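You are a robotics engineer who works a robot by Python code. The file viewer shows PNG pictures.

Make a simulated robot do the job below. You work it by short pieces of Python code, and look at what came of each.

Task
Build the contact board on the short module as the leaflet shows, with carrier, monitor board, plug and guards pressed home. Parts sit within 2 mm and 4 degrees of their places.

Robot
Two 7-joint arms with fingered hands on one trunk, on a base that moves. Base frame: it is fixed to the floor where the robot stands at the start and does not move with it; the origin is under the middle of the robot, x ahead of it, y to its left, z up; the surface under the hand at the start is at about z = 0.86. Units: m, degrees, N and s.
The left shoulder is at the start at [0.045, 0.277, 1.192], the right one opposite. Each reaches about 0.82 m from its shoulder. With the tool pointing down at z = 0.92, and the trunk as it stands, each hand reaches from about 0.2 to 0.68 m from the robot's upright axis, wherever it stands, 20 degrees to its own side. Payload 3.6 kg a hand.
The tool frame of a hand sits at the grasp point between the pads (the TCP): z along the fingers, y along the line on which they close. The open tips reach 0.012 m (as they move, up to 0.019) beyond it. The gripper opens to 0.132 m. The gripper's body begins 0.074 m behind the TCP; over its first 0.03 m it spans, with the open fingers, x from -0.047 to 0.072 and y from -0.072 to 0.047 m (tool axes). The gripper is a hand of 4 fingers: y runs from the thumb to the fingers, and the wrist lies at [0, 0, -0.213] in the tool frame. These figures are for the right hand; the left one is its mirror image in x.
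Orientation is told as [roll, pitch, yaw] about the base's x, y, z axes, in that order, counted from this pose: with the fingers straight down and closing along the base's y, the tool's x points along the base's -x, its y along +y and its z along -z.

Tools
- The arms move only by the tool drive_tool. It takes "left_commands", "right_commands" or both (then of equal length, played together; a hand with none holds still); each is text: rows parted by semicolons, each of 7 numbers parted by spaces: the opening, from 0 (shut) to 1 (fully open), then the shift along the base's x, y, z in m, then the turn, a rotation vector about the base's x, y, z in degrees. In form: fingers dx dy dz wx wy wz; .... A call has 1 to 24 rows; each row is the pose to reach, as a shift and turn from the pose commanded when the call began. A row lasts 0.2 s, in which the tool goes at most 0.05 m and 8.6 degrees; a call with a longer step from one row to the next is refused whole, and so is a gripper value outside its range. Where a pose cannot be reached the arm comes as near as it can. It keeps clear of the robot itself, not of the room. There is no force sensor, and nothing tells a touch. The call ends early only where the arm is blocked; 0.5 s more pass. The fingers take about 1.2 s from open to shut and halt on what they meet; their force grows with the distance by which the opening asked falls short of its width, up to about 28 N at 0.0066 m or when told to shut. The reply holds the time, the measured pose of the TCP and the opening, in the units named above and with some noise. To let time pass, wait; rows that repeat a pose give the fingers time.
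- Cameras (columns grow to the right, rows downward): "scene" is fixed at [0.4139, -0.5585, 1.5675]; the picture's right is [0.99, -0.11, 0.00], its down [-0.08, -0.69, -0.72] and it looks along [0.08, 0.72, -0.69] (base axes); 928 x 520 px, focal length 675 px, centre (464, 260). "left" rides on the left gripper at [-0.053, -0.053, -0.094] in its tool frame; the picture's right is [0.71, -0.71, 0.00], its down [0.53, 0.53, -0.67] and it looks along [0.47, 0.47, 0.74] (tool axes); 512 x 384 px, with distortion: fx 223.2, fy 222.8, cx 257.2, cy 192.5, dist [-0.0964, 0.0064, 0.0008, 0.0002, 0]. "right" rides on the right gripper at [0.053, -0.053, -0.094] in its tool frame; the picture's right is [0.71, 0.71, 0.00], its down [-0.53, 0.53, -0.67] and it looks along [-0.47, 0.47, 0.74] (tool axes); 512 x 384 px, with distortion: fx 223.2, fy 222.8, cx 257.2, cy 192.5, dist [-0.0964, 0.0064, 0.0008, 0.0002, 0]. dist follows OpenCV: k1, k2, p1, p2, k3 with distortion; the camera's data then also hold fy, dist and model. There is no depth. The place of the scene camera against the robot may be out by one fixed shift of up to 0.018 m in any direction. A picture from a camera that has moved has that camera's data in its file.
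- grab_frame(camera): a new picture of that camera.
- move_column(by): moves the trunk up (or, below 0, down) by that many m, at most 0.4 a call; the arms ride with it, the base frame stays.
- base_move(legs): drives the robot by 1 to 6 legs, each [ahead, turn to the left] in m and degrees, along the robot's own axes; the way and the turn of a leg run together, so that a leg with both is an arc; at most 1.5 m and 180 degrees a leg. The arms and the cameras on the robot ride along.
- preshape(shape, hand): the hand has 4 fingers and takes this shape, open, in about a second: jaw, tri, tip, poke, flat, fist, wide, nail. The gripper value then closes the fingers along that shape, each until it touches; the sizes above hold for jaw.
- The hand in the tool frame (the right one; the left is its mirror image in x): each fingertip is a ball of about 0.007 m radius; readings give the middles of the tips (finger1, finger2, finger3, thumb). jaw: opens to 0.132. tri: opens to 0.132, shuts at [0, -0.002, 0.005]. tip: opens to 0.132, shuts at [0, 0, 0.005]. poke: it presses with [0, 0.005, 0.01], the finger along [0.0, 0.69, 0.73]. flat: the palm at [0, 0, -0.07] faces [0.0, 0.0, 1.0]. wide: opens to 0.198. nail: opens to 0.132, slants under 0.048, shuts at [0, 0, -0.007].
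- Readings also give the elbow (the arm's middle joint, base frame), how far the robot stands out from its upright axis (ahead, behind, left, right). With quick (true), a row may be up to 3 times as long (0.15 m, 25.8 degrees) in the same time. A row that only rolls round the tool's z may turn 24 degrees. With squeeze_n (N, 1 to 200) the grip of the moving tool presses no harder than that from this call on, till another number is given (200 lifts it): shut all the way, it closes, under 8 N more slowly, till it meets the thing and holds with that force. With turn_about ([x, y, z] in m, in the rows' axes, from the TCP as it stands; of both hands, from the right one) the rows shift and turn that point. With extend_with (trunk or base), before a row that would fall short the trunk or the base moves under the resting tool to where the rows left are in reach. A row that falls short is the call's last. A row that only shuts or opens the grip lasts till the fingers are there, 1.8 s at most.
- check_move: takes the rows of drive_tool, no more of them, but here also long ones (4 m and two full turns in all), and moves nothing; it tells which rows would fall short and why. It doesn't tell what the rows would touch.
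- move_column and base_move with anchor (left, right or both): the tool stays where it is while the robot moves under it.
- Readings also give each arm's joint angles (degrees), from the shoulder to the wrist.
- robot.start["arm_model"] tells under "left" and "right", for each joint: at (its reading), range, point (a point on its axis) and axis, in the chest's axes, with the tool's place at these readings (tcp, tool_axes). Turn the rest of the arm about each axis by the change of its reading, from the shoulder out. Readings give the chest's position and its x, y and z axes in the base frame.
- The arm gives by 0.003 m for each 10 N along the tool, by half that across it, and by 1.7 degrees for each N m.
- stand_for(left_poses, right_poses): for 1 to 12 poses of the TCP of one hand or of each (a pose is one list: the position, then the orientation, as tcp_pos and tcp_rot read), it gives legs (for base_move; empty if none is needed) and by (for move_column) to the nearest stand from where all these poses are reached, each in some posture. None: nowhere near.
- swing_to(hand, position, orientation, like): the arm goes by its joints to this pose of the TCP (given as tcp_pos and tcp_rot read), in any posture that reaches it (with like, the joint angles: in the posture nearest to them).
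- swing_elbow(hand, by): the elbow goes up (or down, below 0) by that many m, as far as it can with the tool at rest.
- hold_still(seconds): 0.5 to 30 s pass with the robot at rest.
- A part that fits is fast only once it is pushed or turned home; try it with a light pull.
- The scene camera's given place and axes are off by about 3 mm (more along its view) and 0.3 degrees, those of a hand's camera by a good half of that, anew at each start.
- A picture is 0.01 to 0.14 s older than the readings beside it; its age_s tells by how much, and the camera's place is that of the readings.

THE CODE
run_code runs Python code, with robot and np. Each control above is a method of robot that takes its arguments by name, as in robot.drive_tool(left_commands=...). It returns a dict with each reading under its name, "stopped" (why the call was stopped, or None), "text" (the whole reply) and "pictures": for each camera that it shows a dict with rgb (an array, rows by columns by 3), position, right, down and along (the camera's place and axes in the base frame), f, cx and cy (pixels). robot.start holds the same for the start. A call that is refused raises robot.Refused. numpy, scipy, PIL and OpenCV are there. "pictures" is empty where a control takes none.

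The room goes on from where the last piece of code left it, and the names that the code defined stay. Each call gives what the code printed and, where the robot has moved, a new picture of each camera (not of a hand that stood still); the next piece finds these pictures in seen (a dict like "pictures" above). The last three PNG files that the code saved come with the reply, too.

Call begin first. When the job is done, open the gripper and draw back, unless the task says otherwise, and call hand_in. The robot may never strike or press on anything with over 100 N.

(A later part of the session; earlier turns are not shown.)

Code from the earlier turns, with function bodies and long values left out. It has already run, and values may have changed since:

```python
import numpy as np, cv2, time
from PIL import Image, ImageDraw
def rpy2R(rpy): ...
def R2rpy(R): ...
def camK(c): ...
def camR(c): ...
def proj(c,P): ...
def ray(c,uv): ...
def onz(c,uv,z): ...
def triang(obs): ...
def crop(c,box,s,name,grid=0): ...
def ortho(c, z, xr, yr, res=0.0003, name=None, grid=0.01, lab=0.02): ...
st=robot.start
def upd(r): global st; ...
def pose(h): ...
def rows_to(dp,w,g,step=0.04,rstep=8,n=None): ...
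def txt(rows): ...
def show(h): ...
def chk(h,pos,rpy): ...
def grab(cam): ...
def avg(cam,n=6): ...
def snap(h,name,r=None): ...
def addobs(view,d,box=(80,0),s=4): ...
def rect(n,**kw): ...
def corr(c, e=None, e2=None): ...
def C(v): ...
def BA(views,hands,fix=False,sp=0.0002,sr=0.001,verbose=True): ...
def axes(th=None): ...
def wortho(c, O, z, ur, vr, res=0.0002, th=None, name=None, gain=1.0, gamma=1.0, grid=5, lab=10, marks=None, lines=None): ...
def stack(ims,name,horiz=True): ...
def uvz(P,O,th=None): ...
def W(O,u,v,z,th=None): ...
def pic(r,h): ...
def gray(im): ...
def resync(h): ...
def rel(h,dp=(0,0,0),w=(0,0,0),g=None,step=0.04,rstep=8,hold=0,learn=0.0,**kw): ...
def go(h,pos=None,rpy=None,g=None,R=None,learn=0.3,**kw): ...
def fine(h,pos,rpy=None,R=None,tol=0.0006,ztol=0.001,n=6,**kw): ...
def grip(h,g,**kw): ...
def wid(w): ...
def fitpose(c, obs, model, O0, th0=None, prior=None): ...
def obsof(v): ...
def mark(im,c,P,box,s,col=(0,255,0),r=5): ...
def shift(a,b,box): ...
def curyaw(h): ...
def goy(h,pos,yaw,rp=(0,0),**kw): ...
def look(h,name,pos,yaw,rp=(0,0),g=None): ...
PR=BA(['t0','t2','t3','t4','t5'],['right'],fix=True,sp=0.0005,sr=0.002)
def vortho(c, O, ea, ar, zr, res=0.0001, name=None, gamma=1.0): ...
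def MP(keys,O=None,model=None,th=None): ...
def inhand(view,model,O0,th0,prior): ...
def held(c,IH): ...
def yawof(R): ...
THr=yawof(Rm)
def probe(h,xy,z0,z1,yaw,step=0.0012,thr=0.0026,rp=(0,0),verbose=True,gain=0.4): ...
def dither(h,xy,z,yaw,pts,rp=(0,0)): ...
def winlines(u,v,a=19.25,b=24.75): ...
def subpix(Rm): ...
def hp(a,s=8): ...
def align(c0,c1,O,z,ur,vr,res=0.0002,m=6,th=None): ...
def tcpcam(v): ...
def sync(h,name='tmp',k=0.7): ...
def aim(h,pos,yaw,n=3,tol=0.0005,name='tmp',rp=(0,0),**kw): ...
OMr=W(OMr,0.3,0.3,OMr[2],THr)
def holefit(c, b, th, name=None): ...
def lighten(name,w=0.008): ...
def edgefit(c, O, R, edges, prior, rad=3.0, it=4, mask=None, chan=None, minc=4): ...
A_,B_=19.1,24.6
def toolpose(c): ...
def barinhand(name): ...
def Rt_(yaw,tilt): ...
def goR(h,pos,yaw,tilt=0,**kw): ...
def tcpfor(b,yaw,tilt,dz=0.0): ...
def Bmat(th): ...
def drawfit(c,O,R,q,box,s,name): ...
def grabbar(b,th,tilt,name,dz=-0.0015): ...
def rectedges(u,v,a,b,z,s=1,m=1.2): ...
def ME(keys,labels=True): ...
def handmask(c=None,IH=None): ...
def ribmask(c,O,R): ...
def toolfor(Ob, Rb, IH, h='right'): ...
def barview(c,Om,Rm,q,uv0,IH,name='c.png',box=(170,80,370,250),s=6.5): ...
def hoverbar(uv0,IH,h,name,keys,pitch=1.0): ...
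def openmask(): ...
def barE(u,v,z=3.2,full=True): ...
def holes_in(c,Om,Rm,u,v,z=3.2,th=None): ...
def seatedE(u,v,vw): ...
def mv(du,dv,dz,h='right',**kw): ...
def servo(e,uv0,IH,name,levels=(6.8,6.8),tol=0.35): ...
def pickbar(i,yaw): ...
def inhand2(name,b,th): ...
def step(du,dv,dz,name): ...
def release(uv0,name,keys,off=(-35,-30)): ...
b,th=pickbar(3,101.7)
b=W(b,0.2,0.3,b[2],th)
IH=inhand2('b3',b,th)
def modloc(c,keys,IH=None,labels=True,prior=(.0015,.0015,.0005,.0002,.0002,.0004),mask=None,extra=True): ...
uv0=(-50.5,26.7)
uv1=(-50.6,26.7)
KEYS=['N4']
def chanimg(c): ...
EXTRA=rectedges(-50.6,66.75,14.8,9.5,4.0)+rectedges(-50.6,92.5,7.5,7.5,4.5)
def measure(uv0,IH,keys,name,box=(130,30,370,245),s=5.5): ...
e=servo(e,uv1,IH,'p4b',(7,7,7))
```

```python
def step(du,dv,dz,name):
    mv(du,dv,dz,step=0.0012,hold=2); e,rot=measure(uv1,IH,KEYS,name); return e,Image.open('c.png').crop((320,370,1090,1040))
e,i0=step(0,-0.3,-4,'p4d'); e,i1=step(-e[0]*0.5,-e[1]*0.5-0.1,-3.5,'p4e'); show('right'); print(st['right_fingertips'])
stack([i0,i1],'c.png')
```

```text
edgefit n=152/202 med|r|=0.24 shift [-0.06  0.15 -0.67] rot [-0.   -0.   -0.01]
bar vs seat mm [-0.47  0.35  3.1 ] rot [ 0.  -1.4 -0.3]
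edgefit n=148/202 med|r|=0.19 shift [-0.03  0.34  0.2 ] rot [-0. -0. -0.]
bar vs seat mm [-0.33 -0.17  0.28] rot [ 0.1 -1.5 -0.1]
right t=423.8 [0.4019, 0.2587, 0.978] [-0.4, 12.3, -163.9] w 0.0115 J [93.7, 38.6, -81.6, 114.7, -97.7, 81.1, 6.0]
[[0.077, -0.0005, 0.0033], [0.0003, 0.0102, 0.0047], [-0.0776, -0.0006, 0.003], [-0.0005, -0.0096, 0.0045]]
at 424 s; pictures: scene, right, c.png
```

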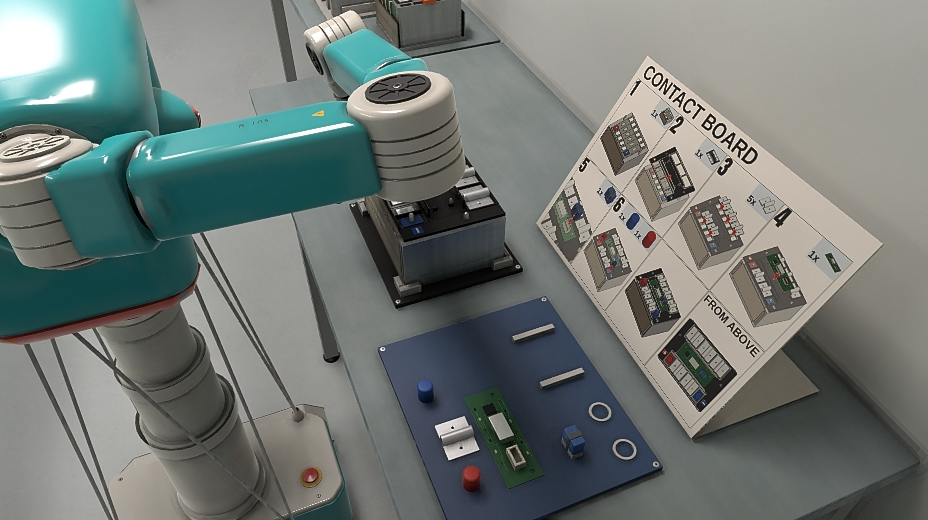

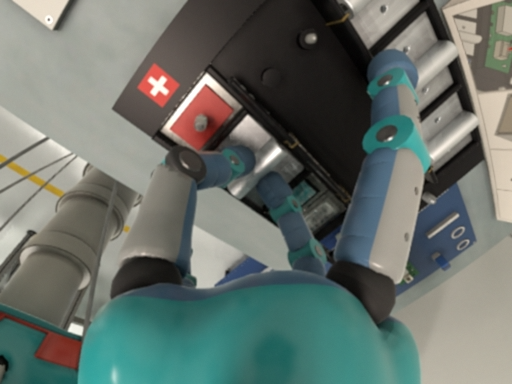

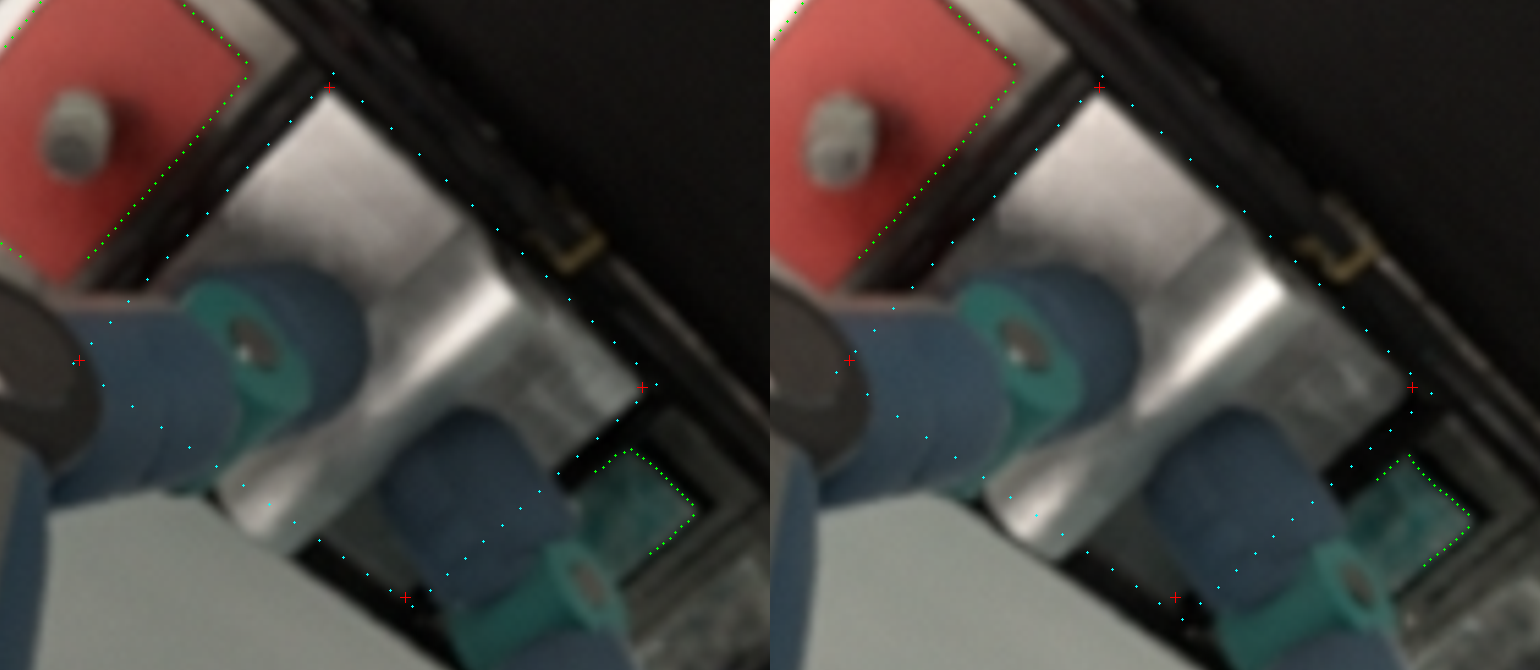

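```python
mv(0,0,-0.5,hold=1)
eb=release(uv0,'p4f',['N4'],off=(-32,-20)); print(eb)
```

```text
width 0.02 [[0.0766, -0.0003, 0.0032], [0.0003, 0.0145, 0.0041], [-0.077, -0.0002, 0.0023], [-0.0001, -0.0139, 0.0035]]
edgefit n=173/202 med|r|=0.17 shift [-0.54  0.44 -0.29] rot [-0.   -0.   -0.09]
holes [[-0.7, 14.7, 108.8], [-0.8, -14.3, 59.4]] ctr [-0.8  0.2] dist 28.9 dth -0.2
[-51.2628  26.9176   3.2   ]
at 429 s; pictures: scene, right, a.png
```

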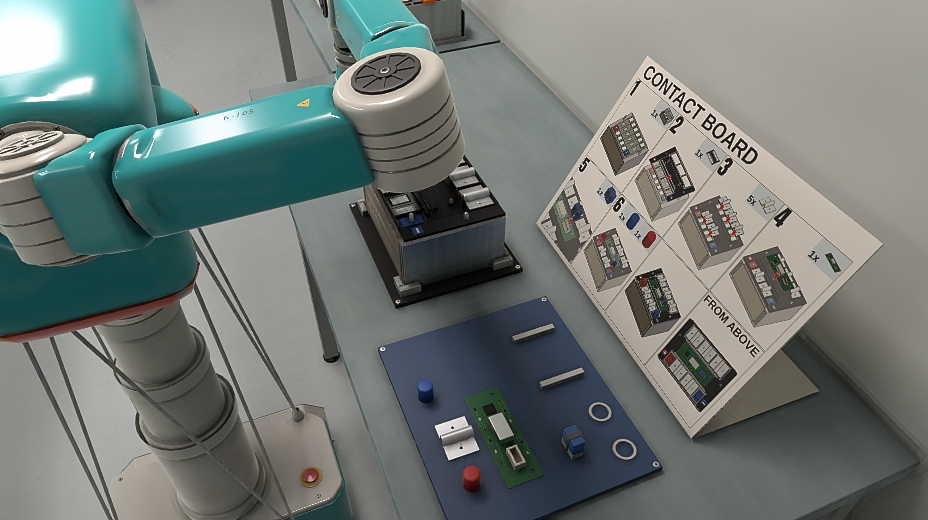

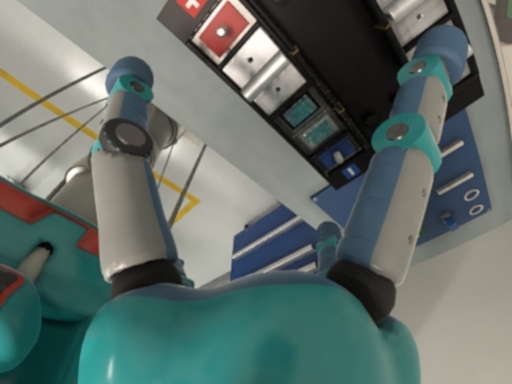

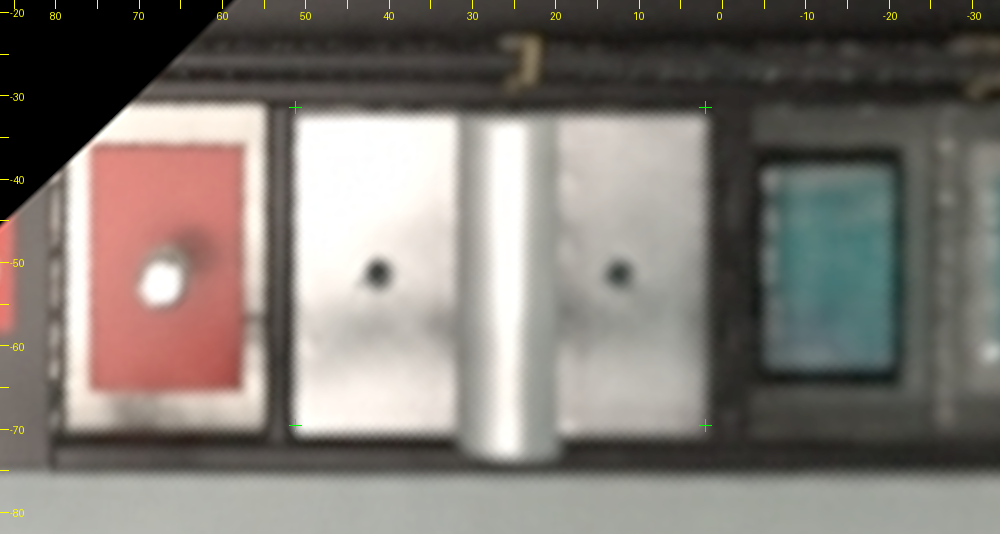

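```python
b,th=pickbar(5,194.4); print(b,th)
b=W(b,0.2,0.3,b[2],th)
IH=grabbar(b,th,-11,'b5'); show('right')
IH=inhand2('b5',b,th)
```

```text
aim 1 err uvz [-1.6 -1.5 -1.1] yaw 194.4
right t=433.1 [0.4605, -0.1212, 0.9163] [-0.1, 0.0, -165.7] w 0.049 J [65.4, 97.2, -81.8, 118.7, -87.9, 66.5, -52.9]
holes [[-0.8, 13.6, 69.1], [-0.7, -15.3, 57.7]] ctr [-0.8 -0.9] dist 29.0 dth 0.0
[ 0.4611 -0.1208  0.8672] 14.448354756933238
at [0.0018 0.0016 0.0014] [[0.0967, -0.0003, -0.0101], [0.0, 0.0179, 0.0049], [-0.0932, -0.0001, -0.0057], [0.0002, -0.018, 0.0056]]
edgefit n=66/78 med|r|=0.10 shift [2.57 1.59 0.23] rot [-0.02 -0.02  0.15]
0.0089 [[0.0808, -0.0002, 0.0017], [-0.0005, 0.0102, 0.0046], [-0.0812, 0.0003, 0.0019], [0.0002, -0.0106, 0.0055]]
edgefit n=77/78 med|r|=0.13 shift [ 0.28 -0.34  0.08] rot [-0.05 -0.05  0.15]
in tool [-0.91 -0.13 16.48] bar tilt [-0.  0.]
right t=439.1 [0.4592, -0.1201, 0.917] [0.1, 11.1, -165.5] w 0.0089 J [61.3, 103.2, -80.9, 127.2, -99.3, 55.4, -45.7]
edgefit n=66/78 med|r|=0.10 shift [2.27 1.09 0.23] rot [-0.02 -0.02  0.15]
open: in tool [-1.2  -0.47 16.5 ]
edgefit n=21/21 med|r|=0.05 shift [ 0.32 -0.42  0.  ] rot [0.   0.   0.01]
held: in tool [-0.88 -0.05 16.57]
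at 439 s; pictures: scene, right, a.png, c.png
```

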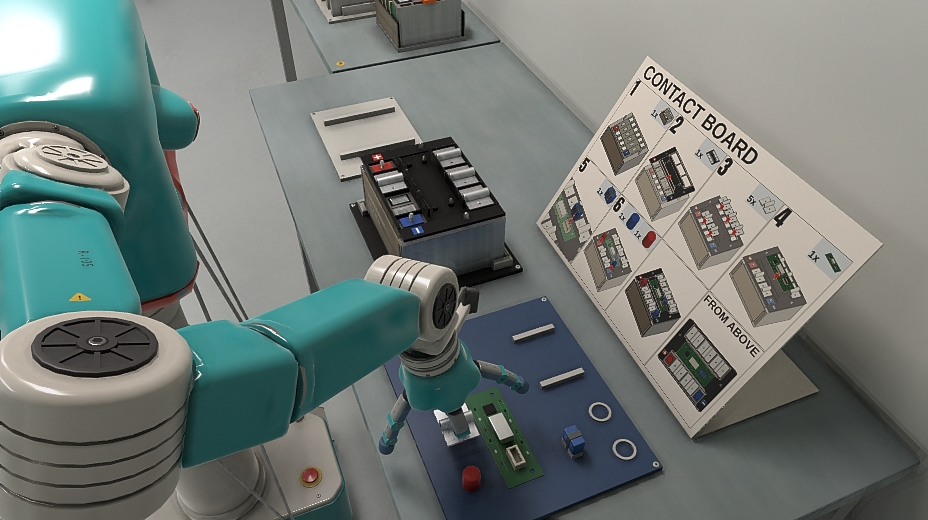

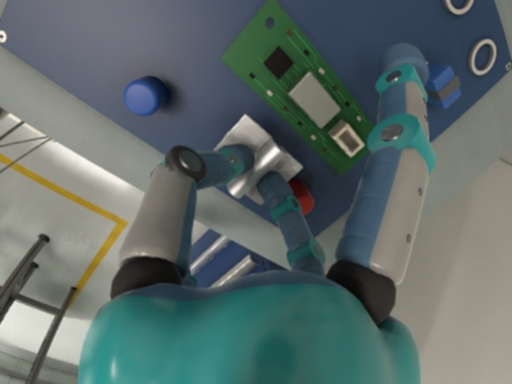

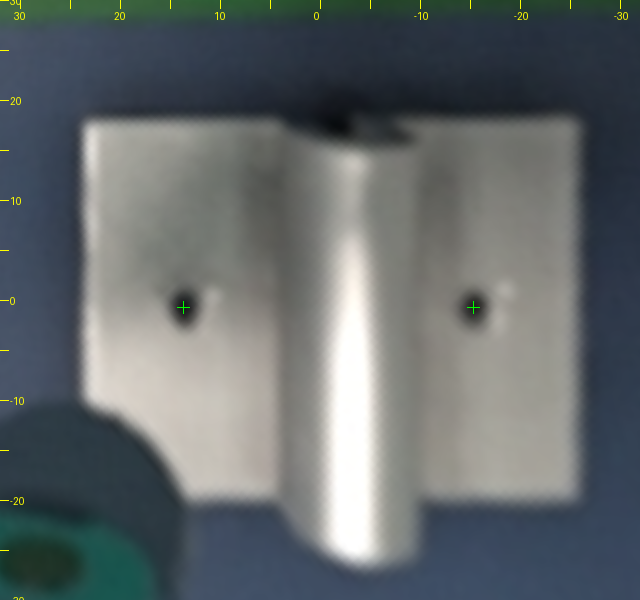

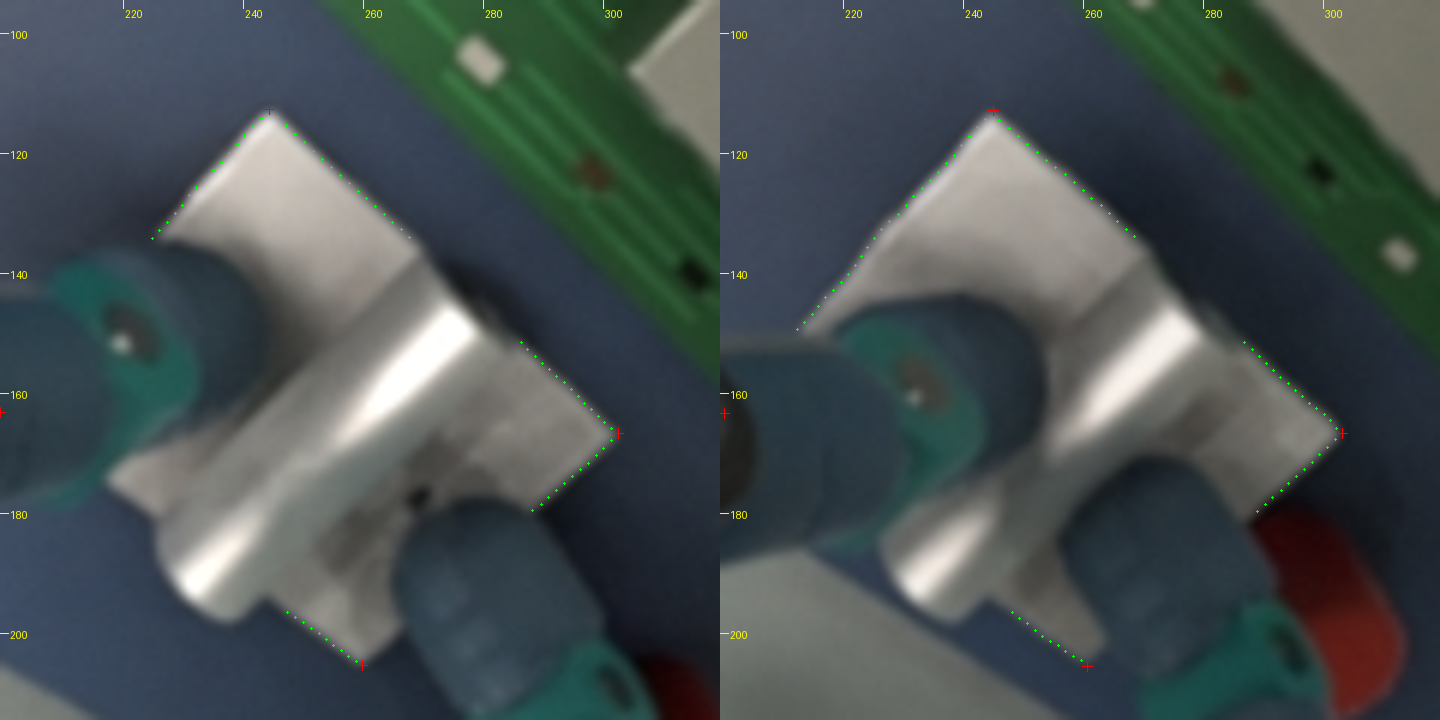

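```python
def chanimg(c):
    a=c['rgb'].astype(np.float32); g=gray(c['rgb'])
    return g+3.0*np.maximum(0,a[...,2]-a[...,0]-20)*(np.arange(512)>280)[None,:]
EXTRA=seatedE(-51.25,26.9,26.7)+[((-51.25+A_,26.9+B_-1,3.2),(-51.25+A_,26.9+9,3.2),(1,0,0),1),((-51.25+A_,26.9-11,3.2),(-51.25+A_,26.9-B_+1,3.2),(1,0,0),1)]+rectedges(-50.6,-66.75,14.8,9.5,4.0)
uv0=(-50.6,-26.7); uv1=(-50.6,-26.7); KEYS=[]
e,rot=hoverbar(uv1,IH,0.009,'p5a',KEYS,pitch=1.5)
e,rot=measure(uv1,IH,KEYS,'p5a')
e=servo(e,uv1,IH,'p5b',(7,7,7))
```

```text
right t=444.6 [0.4159, 0.2059, 0.9884] [-0.1, 12.7, -164.2] w 0.0071 J [88.2, 48.0, -76.8, 121.2, -99.1, 84.4, 2.2]
edgefit n=186/330 med|r|=0.25 shift [-0.98  0.46 -0.85] rot [ 0.   -0.   -0.43]
bar vs seat mm [-0.42 -0.4  11.31] rot [ 0.3 -1.6  0.5]
edgefit n=148/234 med|r|=0.14 shift [-0.96  0.44 -1.18] rot [ 0.    0.   -0.44]
bar vs seat mm [-0.43 -0.39 11.65] rot [ 0.3 -1.6  0.5]
edgefit n=144/234 med|r|=0.12 shift [ 0.47  0.52 -2.43] rot [ 0.    0.   -0.43]
bar vs seat mm [-0.13  0.34  6.89] rot [ 0.  -1.9  0.5]
at 446 s; pictures: scene, right, c.png
```

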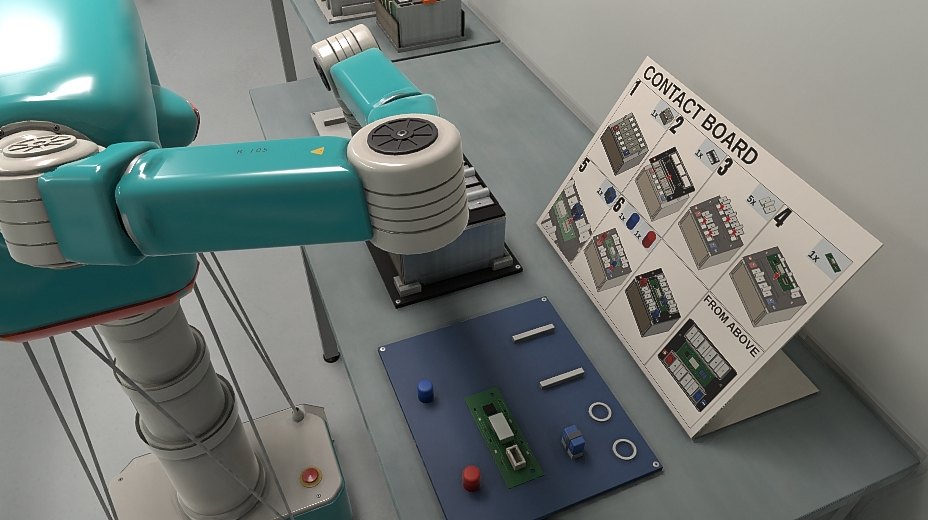

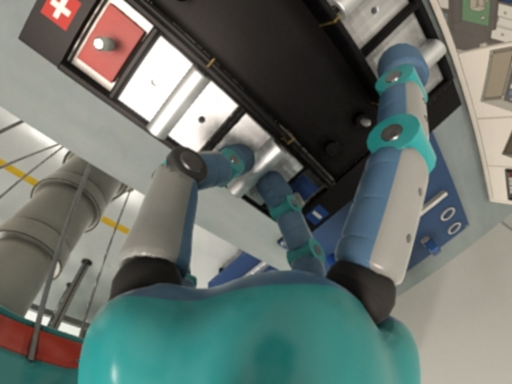

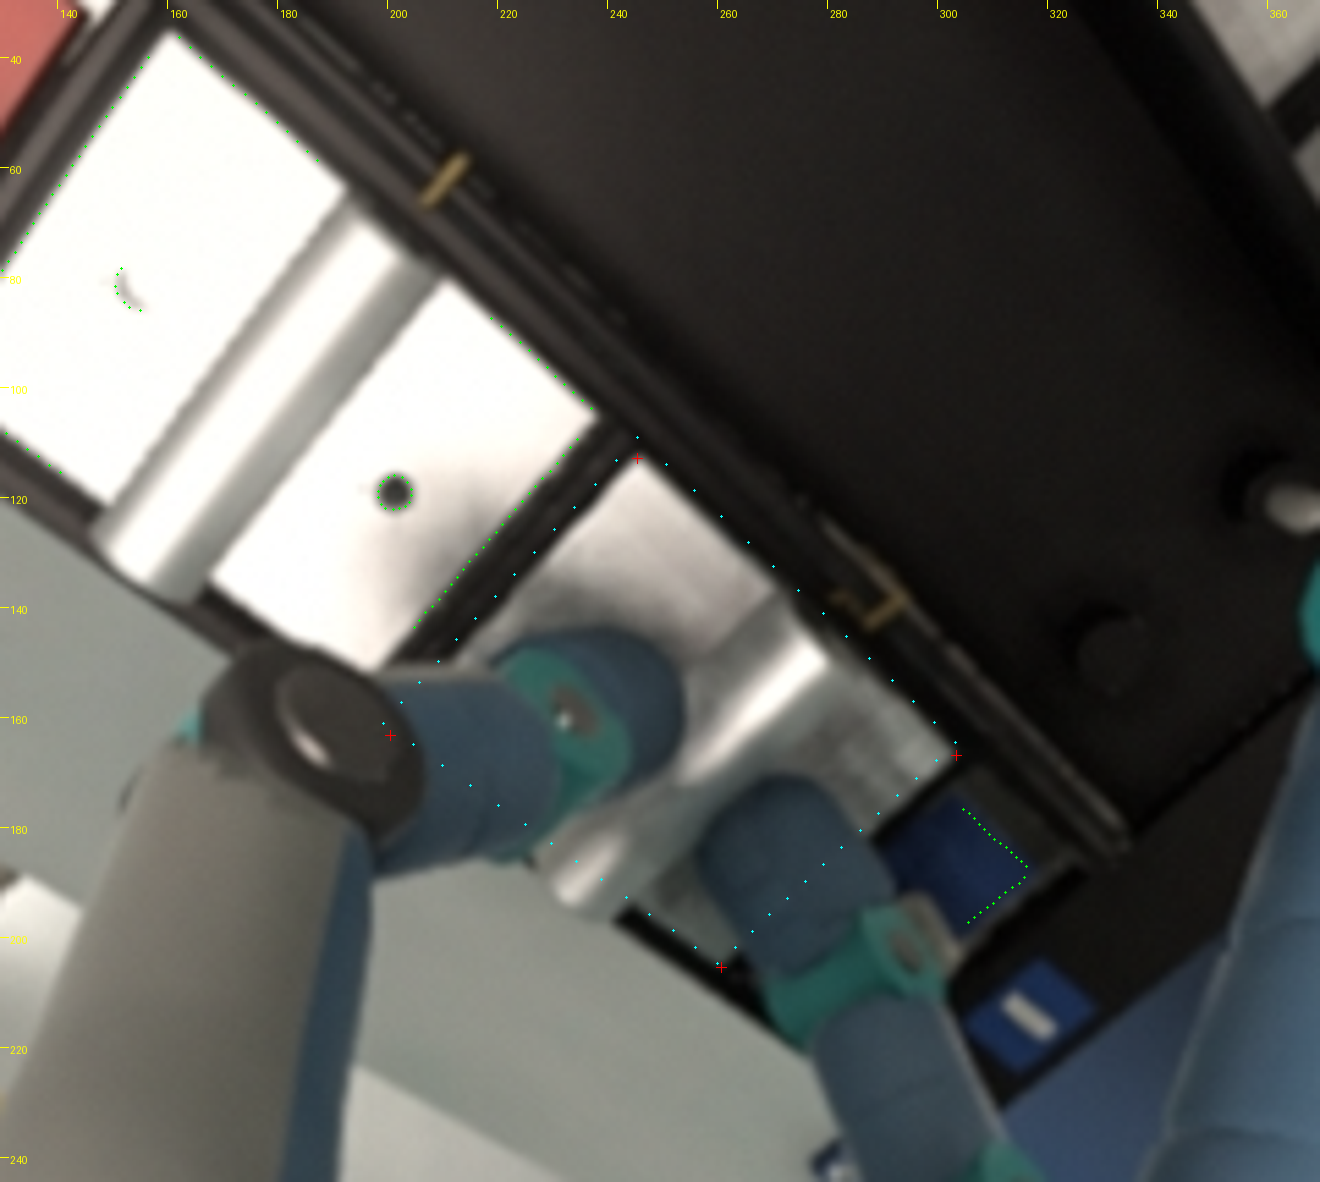

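```python
e,i0=step(0.2,-0.6,-3.8,'p5d'); e,i1=step(-e[0]*0.5,-e[1]*0.5-0.1,-3.5,'p5e'); show('right'); print(st['right_fingertips'])
stack([i0,i1],'c.png')
```

```text
edgefit n=142/234 med|r|=0.15 shift [-2.03  0.08 -0.75] rot [ 0.   -0.   -0.47]
bar vs seat mm [ 1.06 -0.72  1.99] rot [ 0.  -2.   0.5]
edgefit n=141/234 med|r|=0.16 shift [-1.24 -0.55 -1.61] rot [ 0.    0.   -0.55]
bar vs seat mm [ 0.18 -0.34  1.24] rot [ 0.1 -2.   0.6]
right t=448.2 [0.417, 0.2061, 0.9769] [0.2, 13.3, -164.2] w 0.0096 J [87.1, 47.5, -77.7, 121.5, -101.3, 83.9, 2.9]
[[0.076, 0.0002, 0.0036], [-0.0005, 0.0105, 0.0039], [-0.0761, -0.0002, 0.0047], [-0.0003, -0.0089, 0.0037]]
at 448 s; pictures: scene, right, c.png
```

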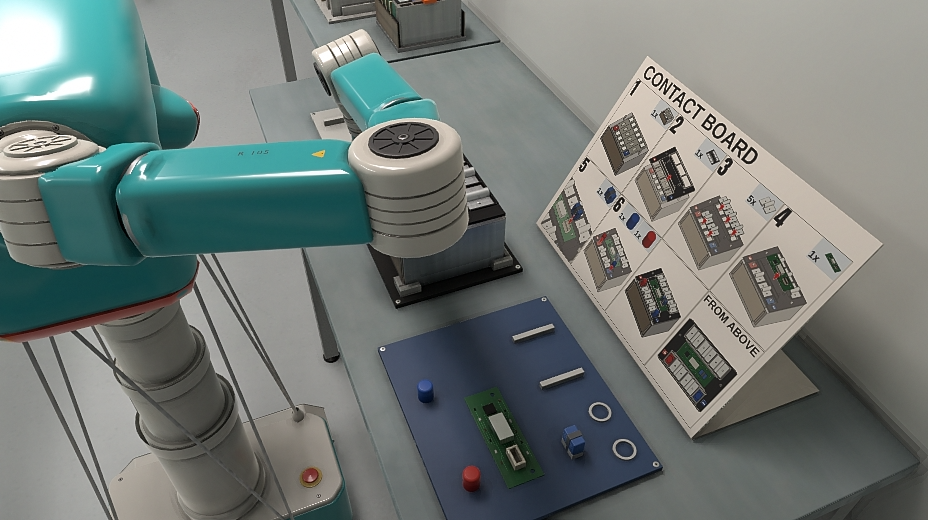

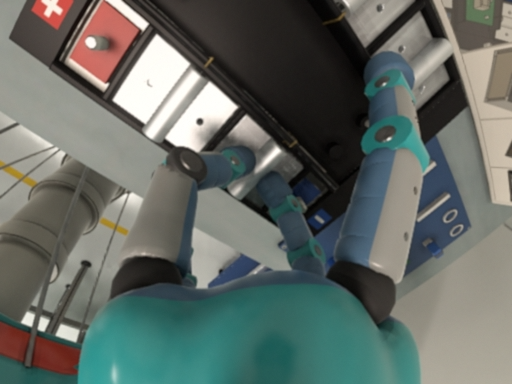

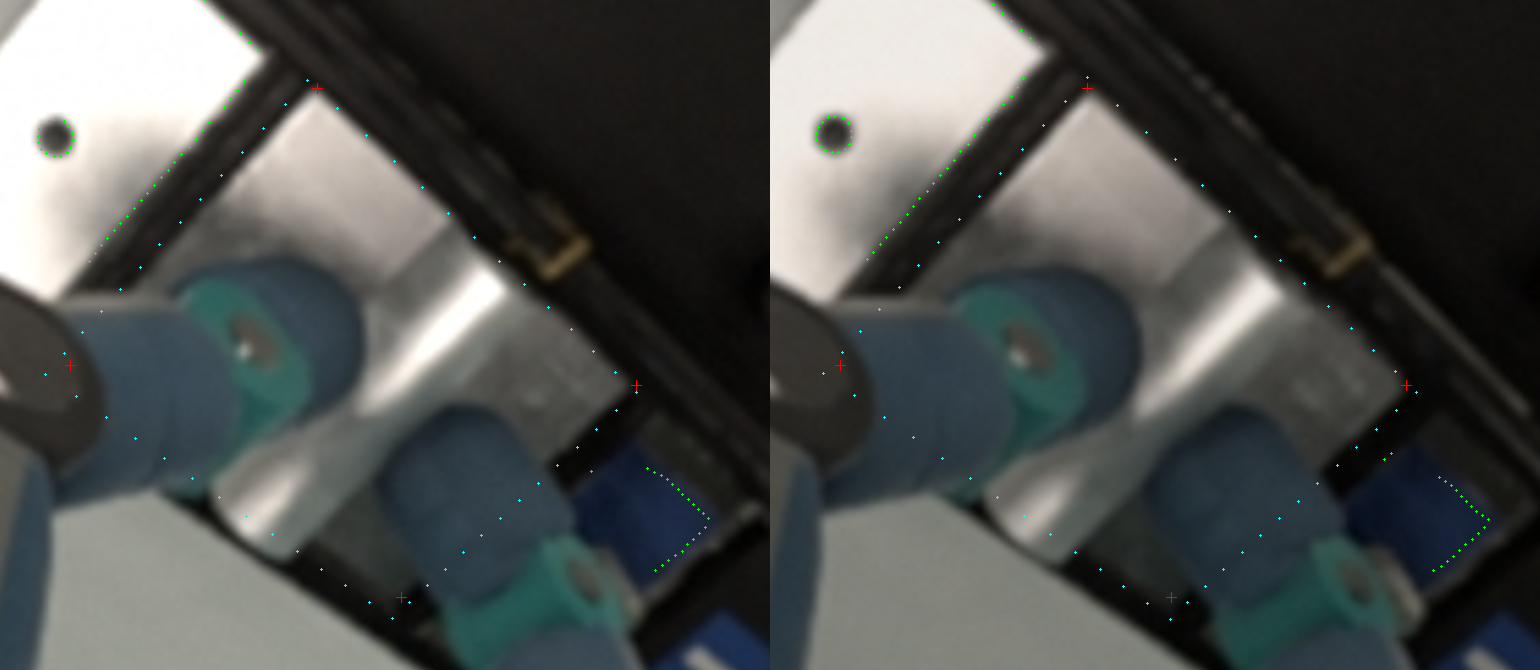

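```python
mv(0,0,1.0,hold=1)
eb=release(uv0,'p5f',[],off=(-32,-20)); print(eb)
c=look('right','r0',W(OMr,-10,-30,1.05),105.9)
c=look('right','r1',W(OMr,10,30,1.05),285.9)
wortho(C('r0'),OMr,OMr[2]+0.0032,(-80,80),(-110,110),0.00017,th=THr,name='b.png',gamma=0.8)
wortho(C('r1'),OMr,OMr[2]+0.0032,(-80,80),(-110,110),0.00017,th=THr,name='c.png',gamma=0.8)
```

```text
width 0.021 [[0.0794, 0.0, 0.0021], [-0.0004, 0.0148, 0.0035], [-0.079, 0.0009, 0.002], [-0.0007, -0.0146, 0.0046]]
edgefit n=149/234 med|r|=0.24 shift [-0.77 -0.22 -1.2 ] rot [ 0.   -0.   -0.18]
holes [[-0.0, 14.7, 109.8], [-0.2, -14.3, 54.3]] ctr [-0.1  0.2] dist 29.0 dth -0.3
[-50.6885 -26.518    3.2   ]
right t=456.7 [0.46, 0.2153, 1.0498] [0.2, 0.0, 106.3] w 0.1302 J [97.0, 47.1, -77.1, 99.4, -76.6, 88.4, 71.7]
right t=462.9 [0.4629, 0.2786, 1.0502] [0.0, 0.2, -74.2] w 0.1302 J [92.9, 33.8, -68.0, 87.3, -83.8, 96.0, -107.1]
at 463 s; pictures: scene, right, a.png, b.png, c.png
```

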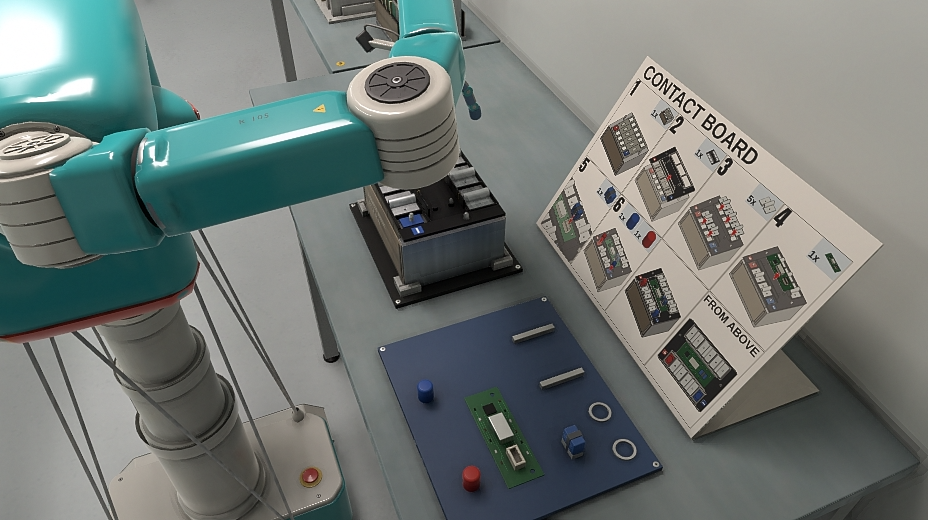

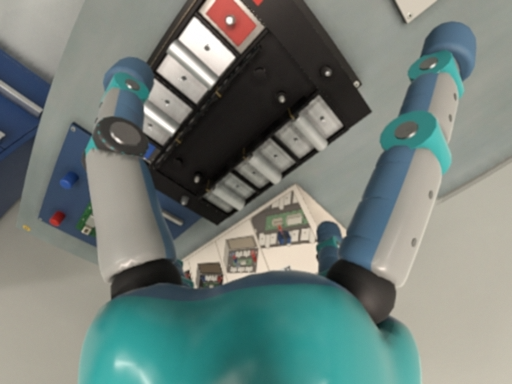

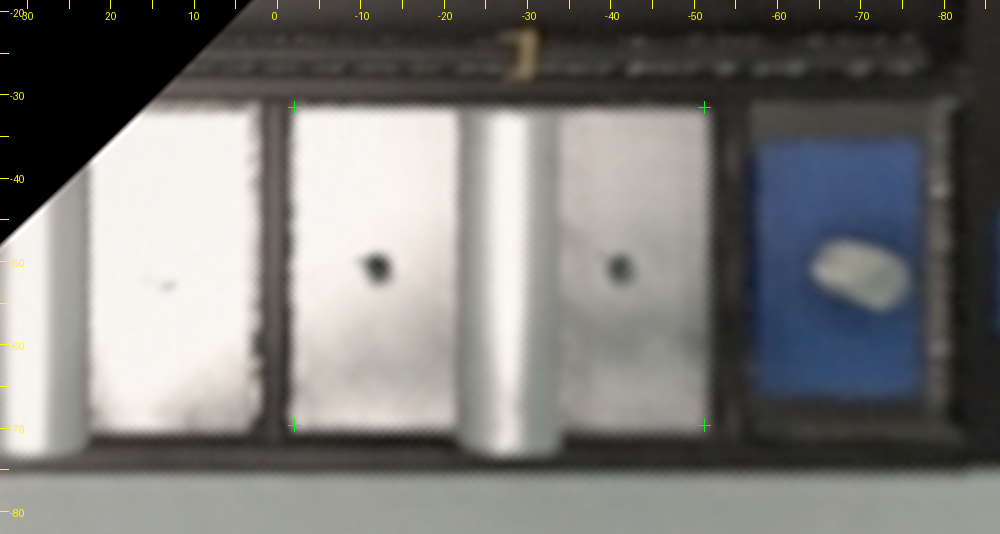

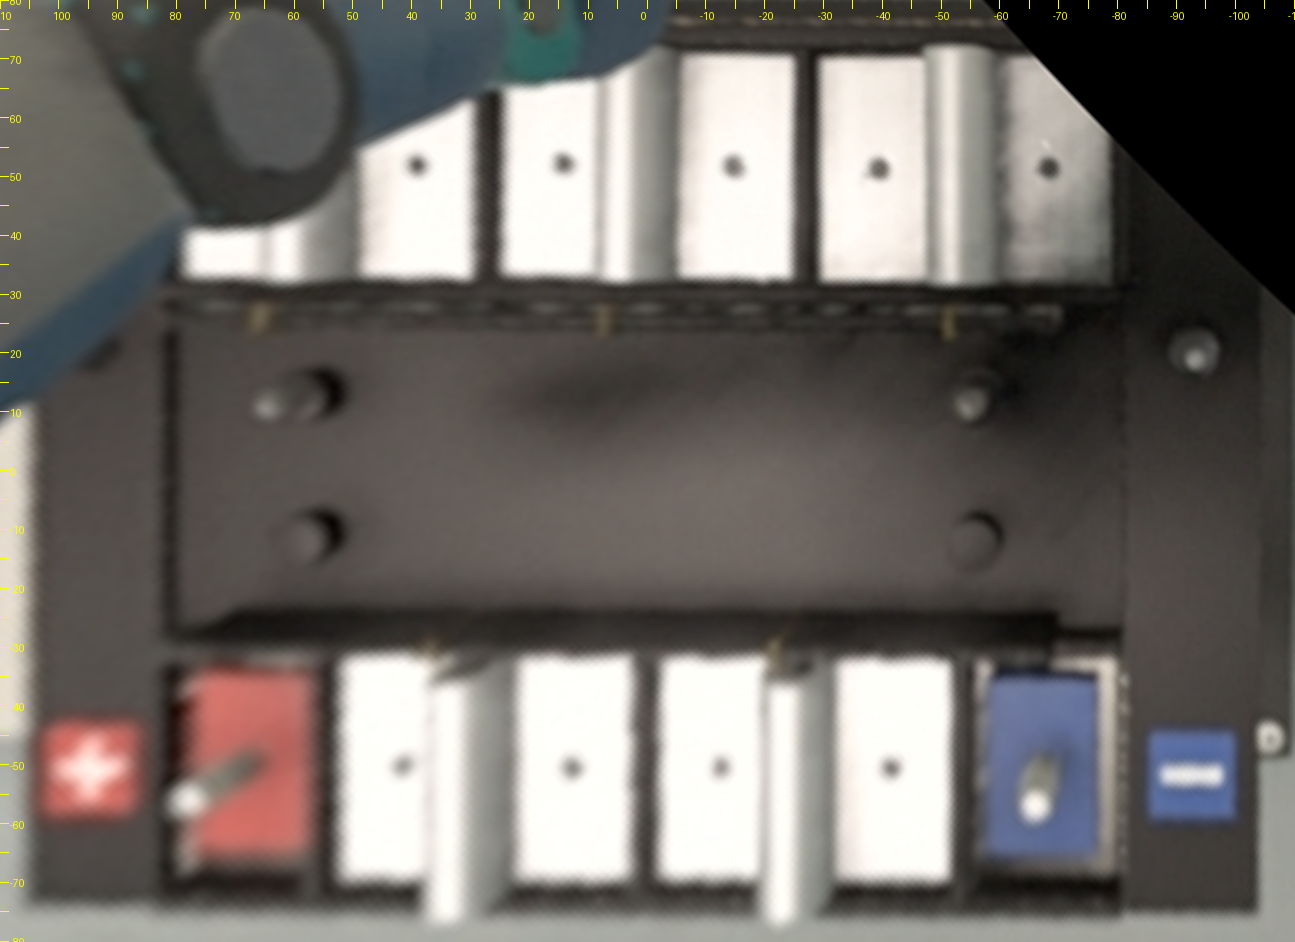

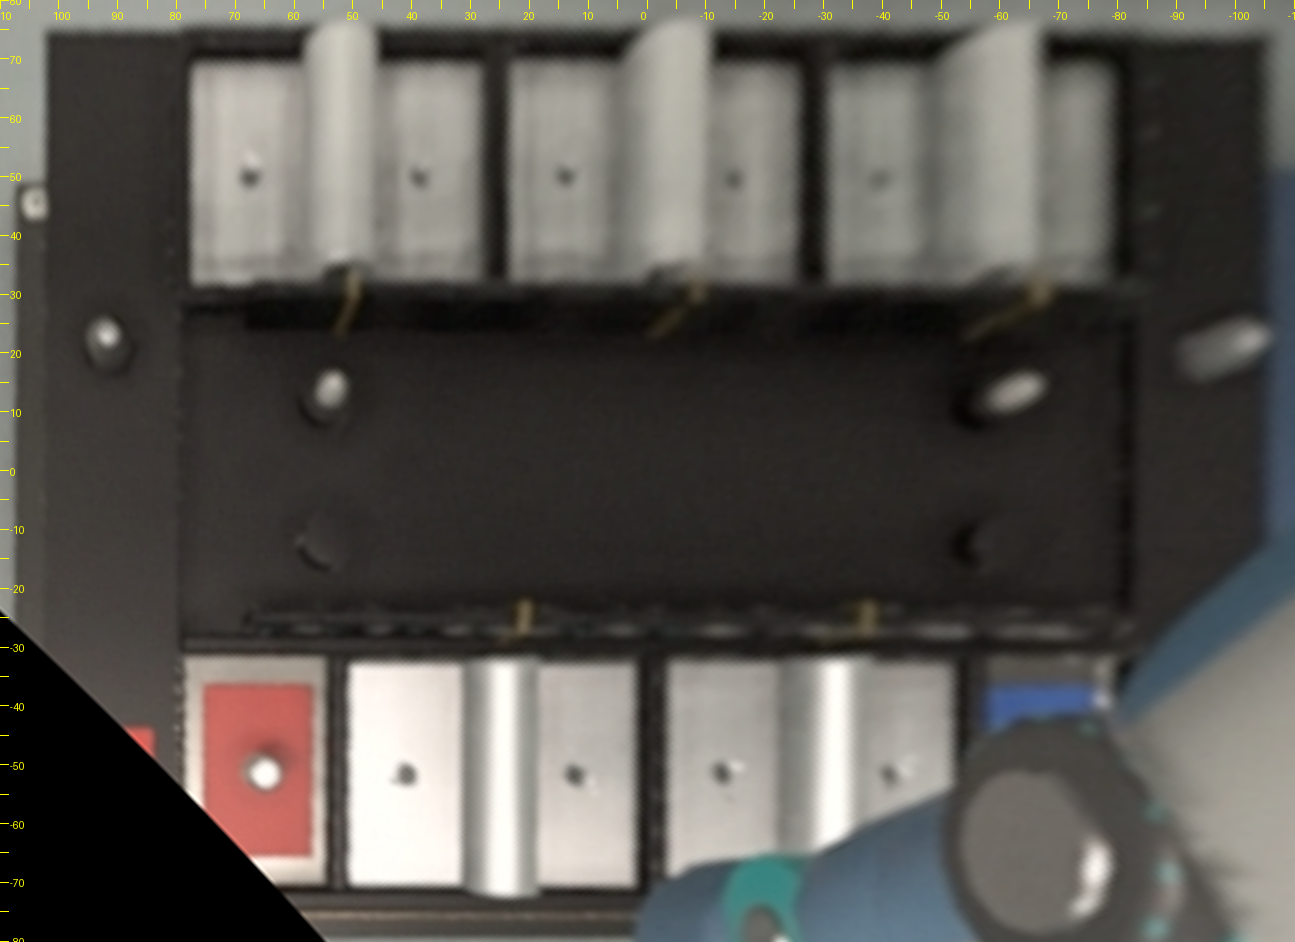

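```python
OB=(PR['bhL']+PR['bhR'])/2; d=PR['bhL']-PR['bhR']; THb=np.degrees(np.arctan2(-d[0],d[1]))
OB=W(OB,-12,0,0.8658,THb); print(OB,THb)
for k in ['bhL','bhR','shfl','shfr','shnl','shnr','sofl','sofr','sonl','sonr','chip','sNL','sNR','sFL','sFR']: print(k,np.round(uvz(PR[k],OB,THb)-[0,0,865.8],1))
goR('right',np.array([*W(OB,0,-13,0,THb)[:2],1.04]),THb+180,0,g=wid(0.10),learn=0.3)
c=aim('right',W(OB,0,-13,0.93,THb),THb+180,n=1,step=0.03,name='d0'); show('right')
i0=wortho(c,OB,0.8658,(-30,30),(-75,75),0.00011,th=THb); i1=wortho(c,OB,0.876,(-20,20),(-75,75),0.00011,th=THb); stack([i0,i1],'a.png',False)
```

```text
[ 0.5152 -0.1208  0.8658] 15.57552473660121
bhL [12.  55.9  0.2]
bhR [ 12.  -55.9  -0.1]
shfl [ 8.7 21.9  9.9]
shfr [  9.  -11.9  10.6]
shnl [-8.7 21.9 10.3]
shnr [ -8.5 -11.9  10.7]
sofl [  6.9 -23.7   9.1]
sofr [  7.  -48.3  10.9]
sonl [ -7.2 -24.1   8.6]
sonr [ -6.9 -48.3  10.3]
chip [ 0.  36.7  1. ]
sNL [-16.4  28.2   1.3]
sNR [-16.3 -18.2   1.2]
sFL [16.5 12.7  1.4]
sFR [ 16.6 -33.7   1.2]
aim 1 err uvz [-1.3  0.4 -1. ] yaw 195.6
right t=467.0 [0.5158, -0.1325, 0.9291] [0.2, 0.1, -164.4] w 0.0996 J [63.0, 91.8, -74.0, 104.9, -84.7, 72.7, -62.8]
at 467 s; pictures: scene, right, a.png
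```

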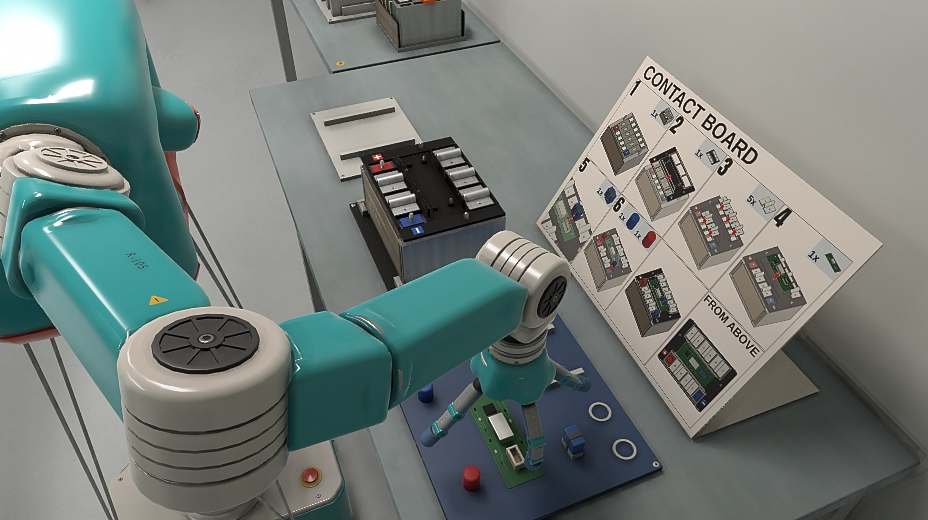

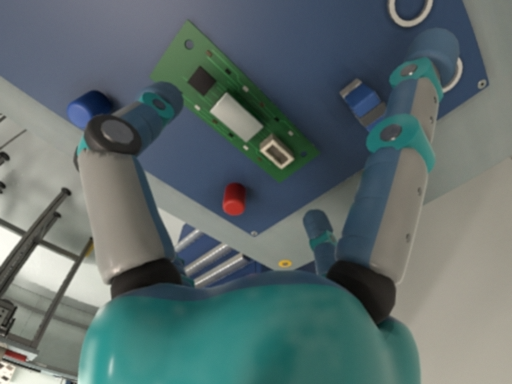

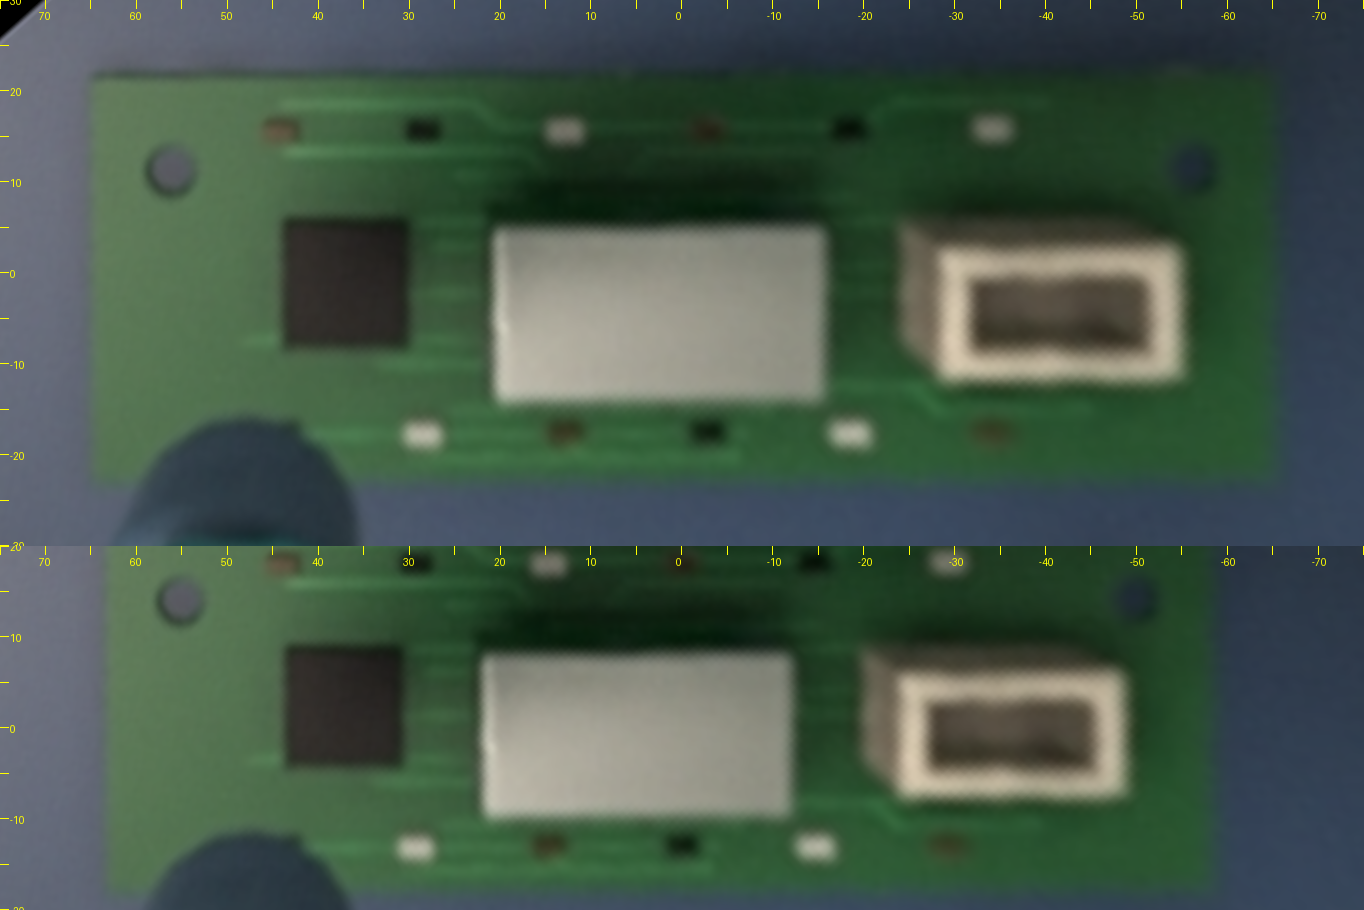

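```python
OB=W(OB,-0.4,-0.1,OB[2],THb); yaw=THb+180
go('right',W(OB,0,-13.3,0.897,THb),(0,0,yaw),g=wid(0.079),step=0.012,hold=2,learn=0); sync('right',k=0.5)
go('right',W(OB,0,-13.3,0.8815,THb),(0,0,yaw),step=0.004,hold=2,learn=0); p=sync('right','d1',k=0); print(p,st['right_tcp_pos'],st['right_fingertips'])
c=C('d1')
i0=wortho(c,OB,0.8658,(-30,30),(-75,75),0.00011,th=THb,name='a.png')
```

```text
[ 0.5203 -0.1345  0.8836] [0.5194, -0.135, 0.8829] [[0.094, -0.0005, -0.0068], [0.0001, 0.046, 0.0051], [-0.0961, 0.0007, -0.0092], [0.0004, -0.0456, 0.0049]]
at 470 s; pictures: scene, right, a.png
```

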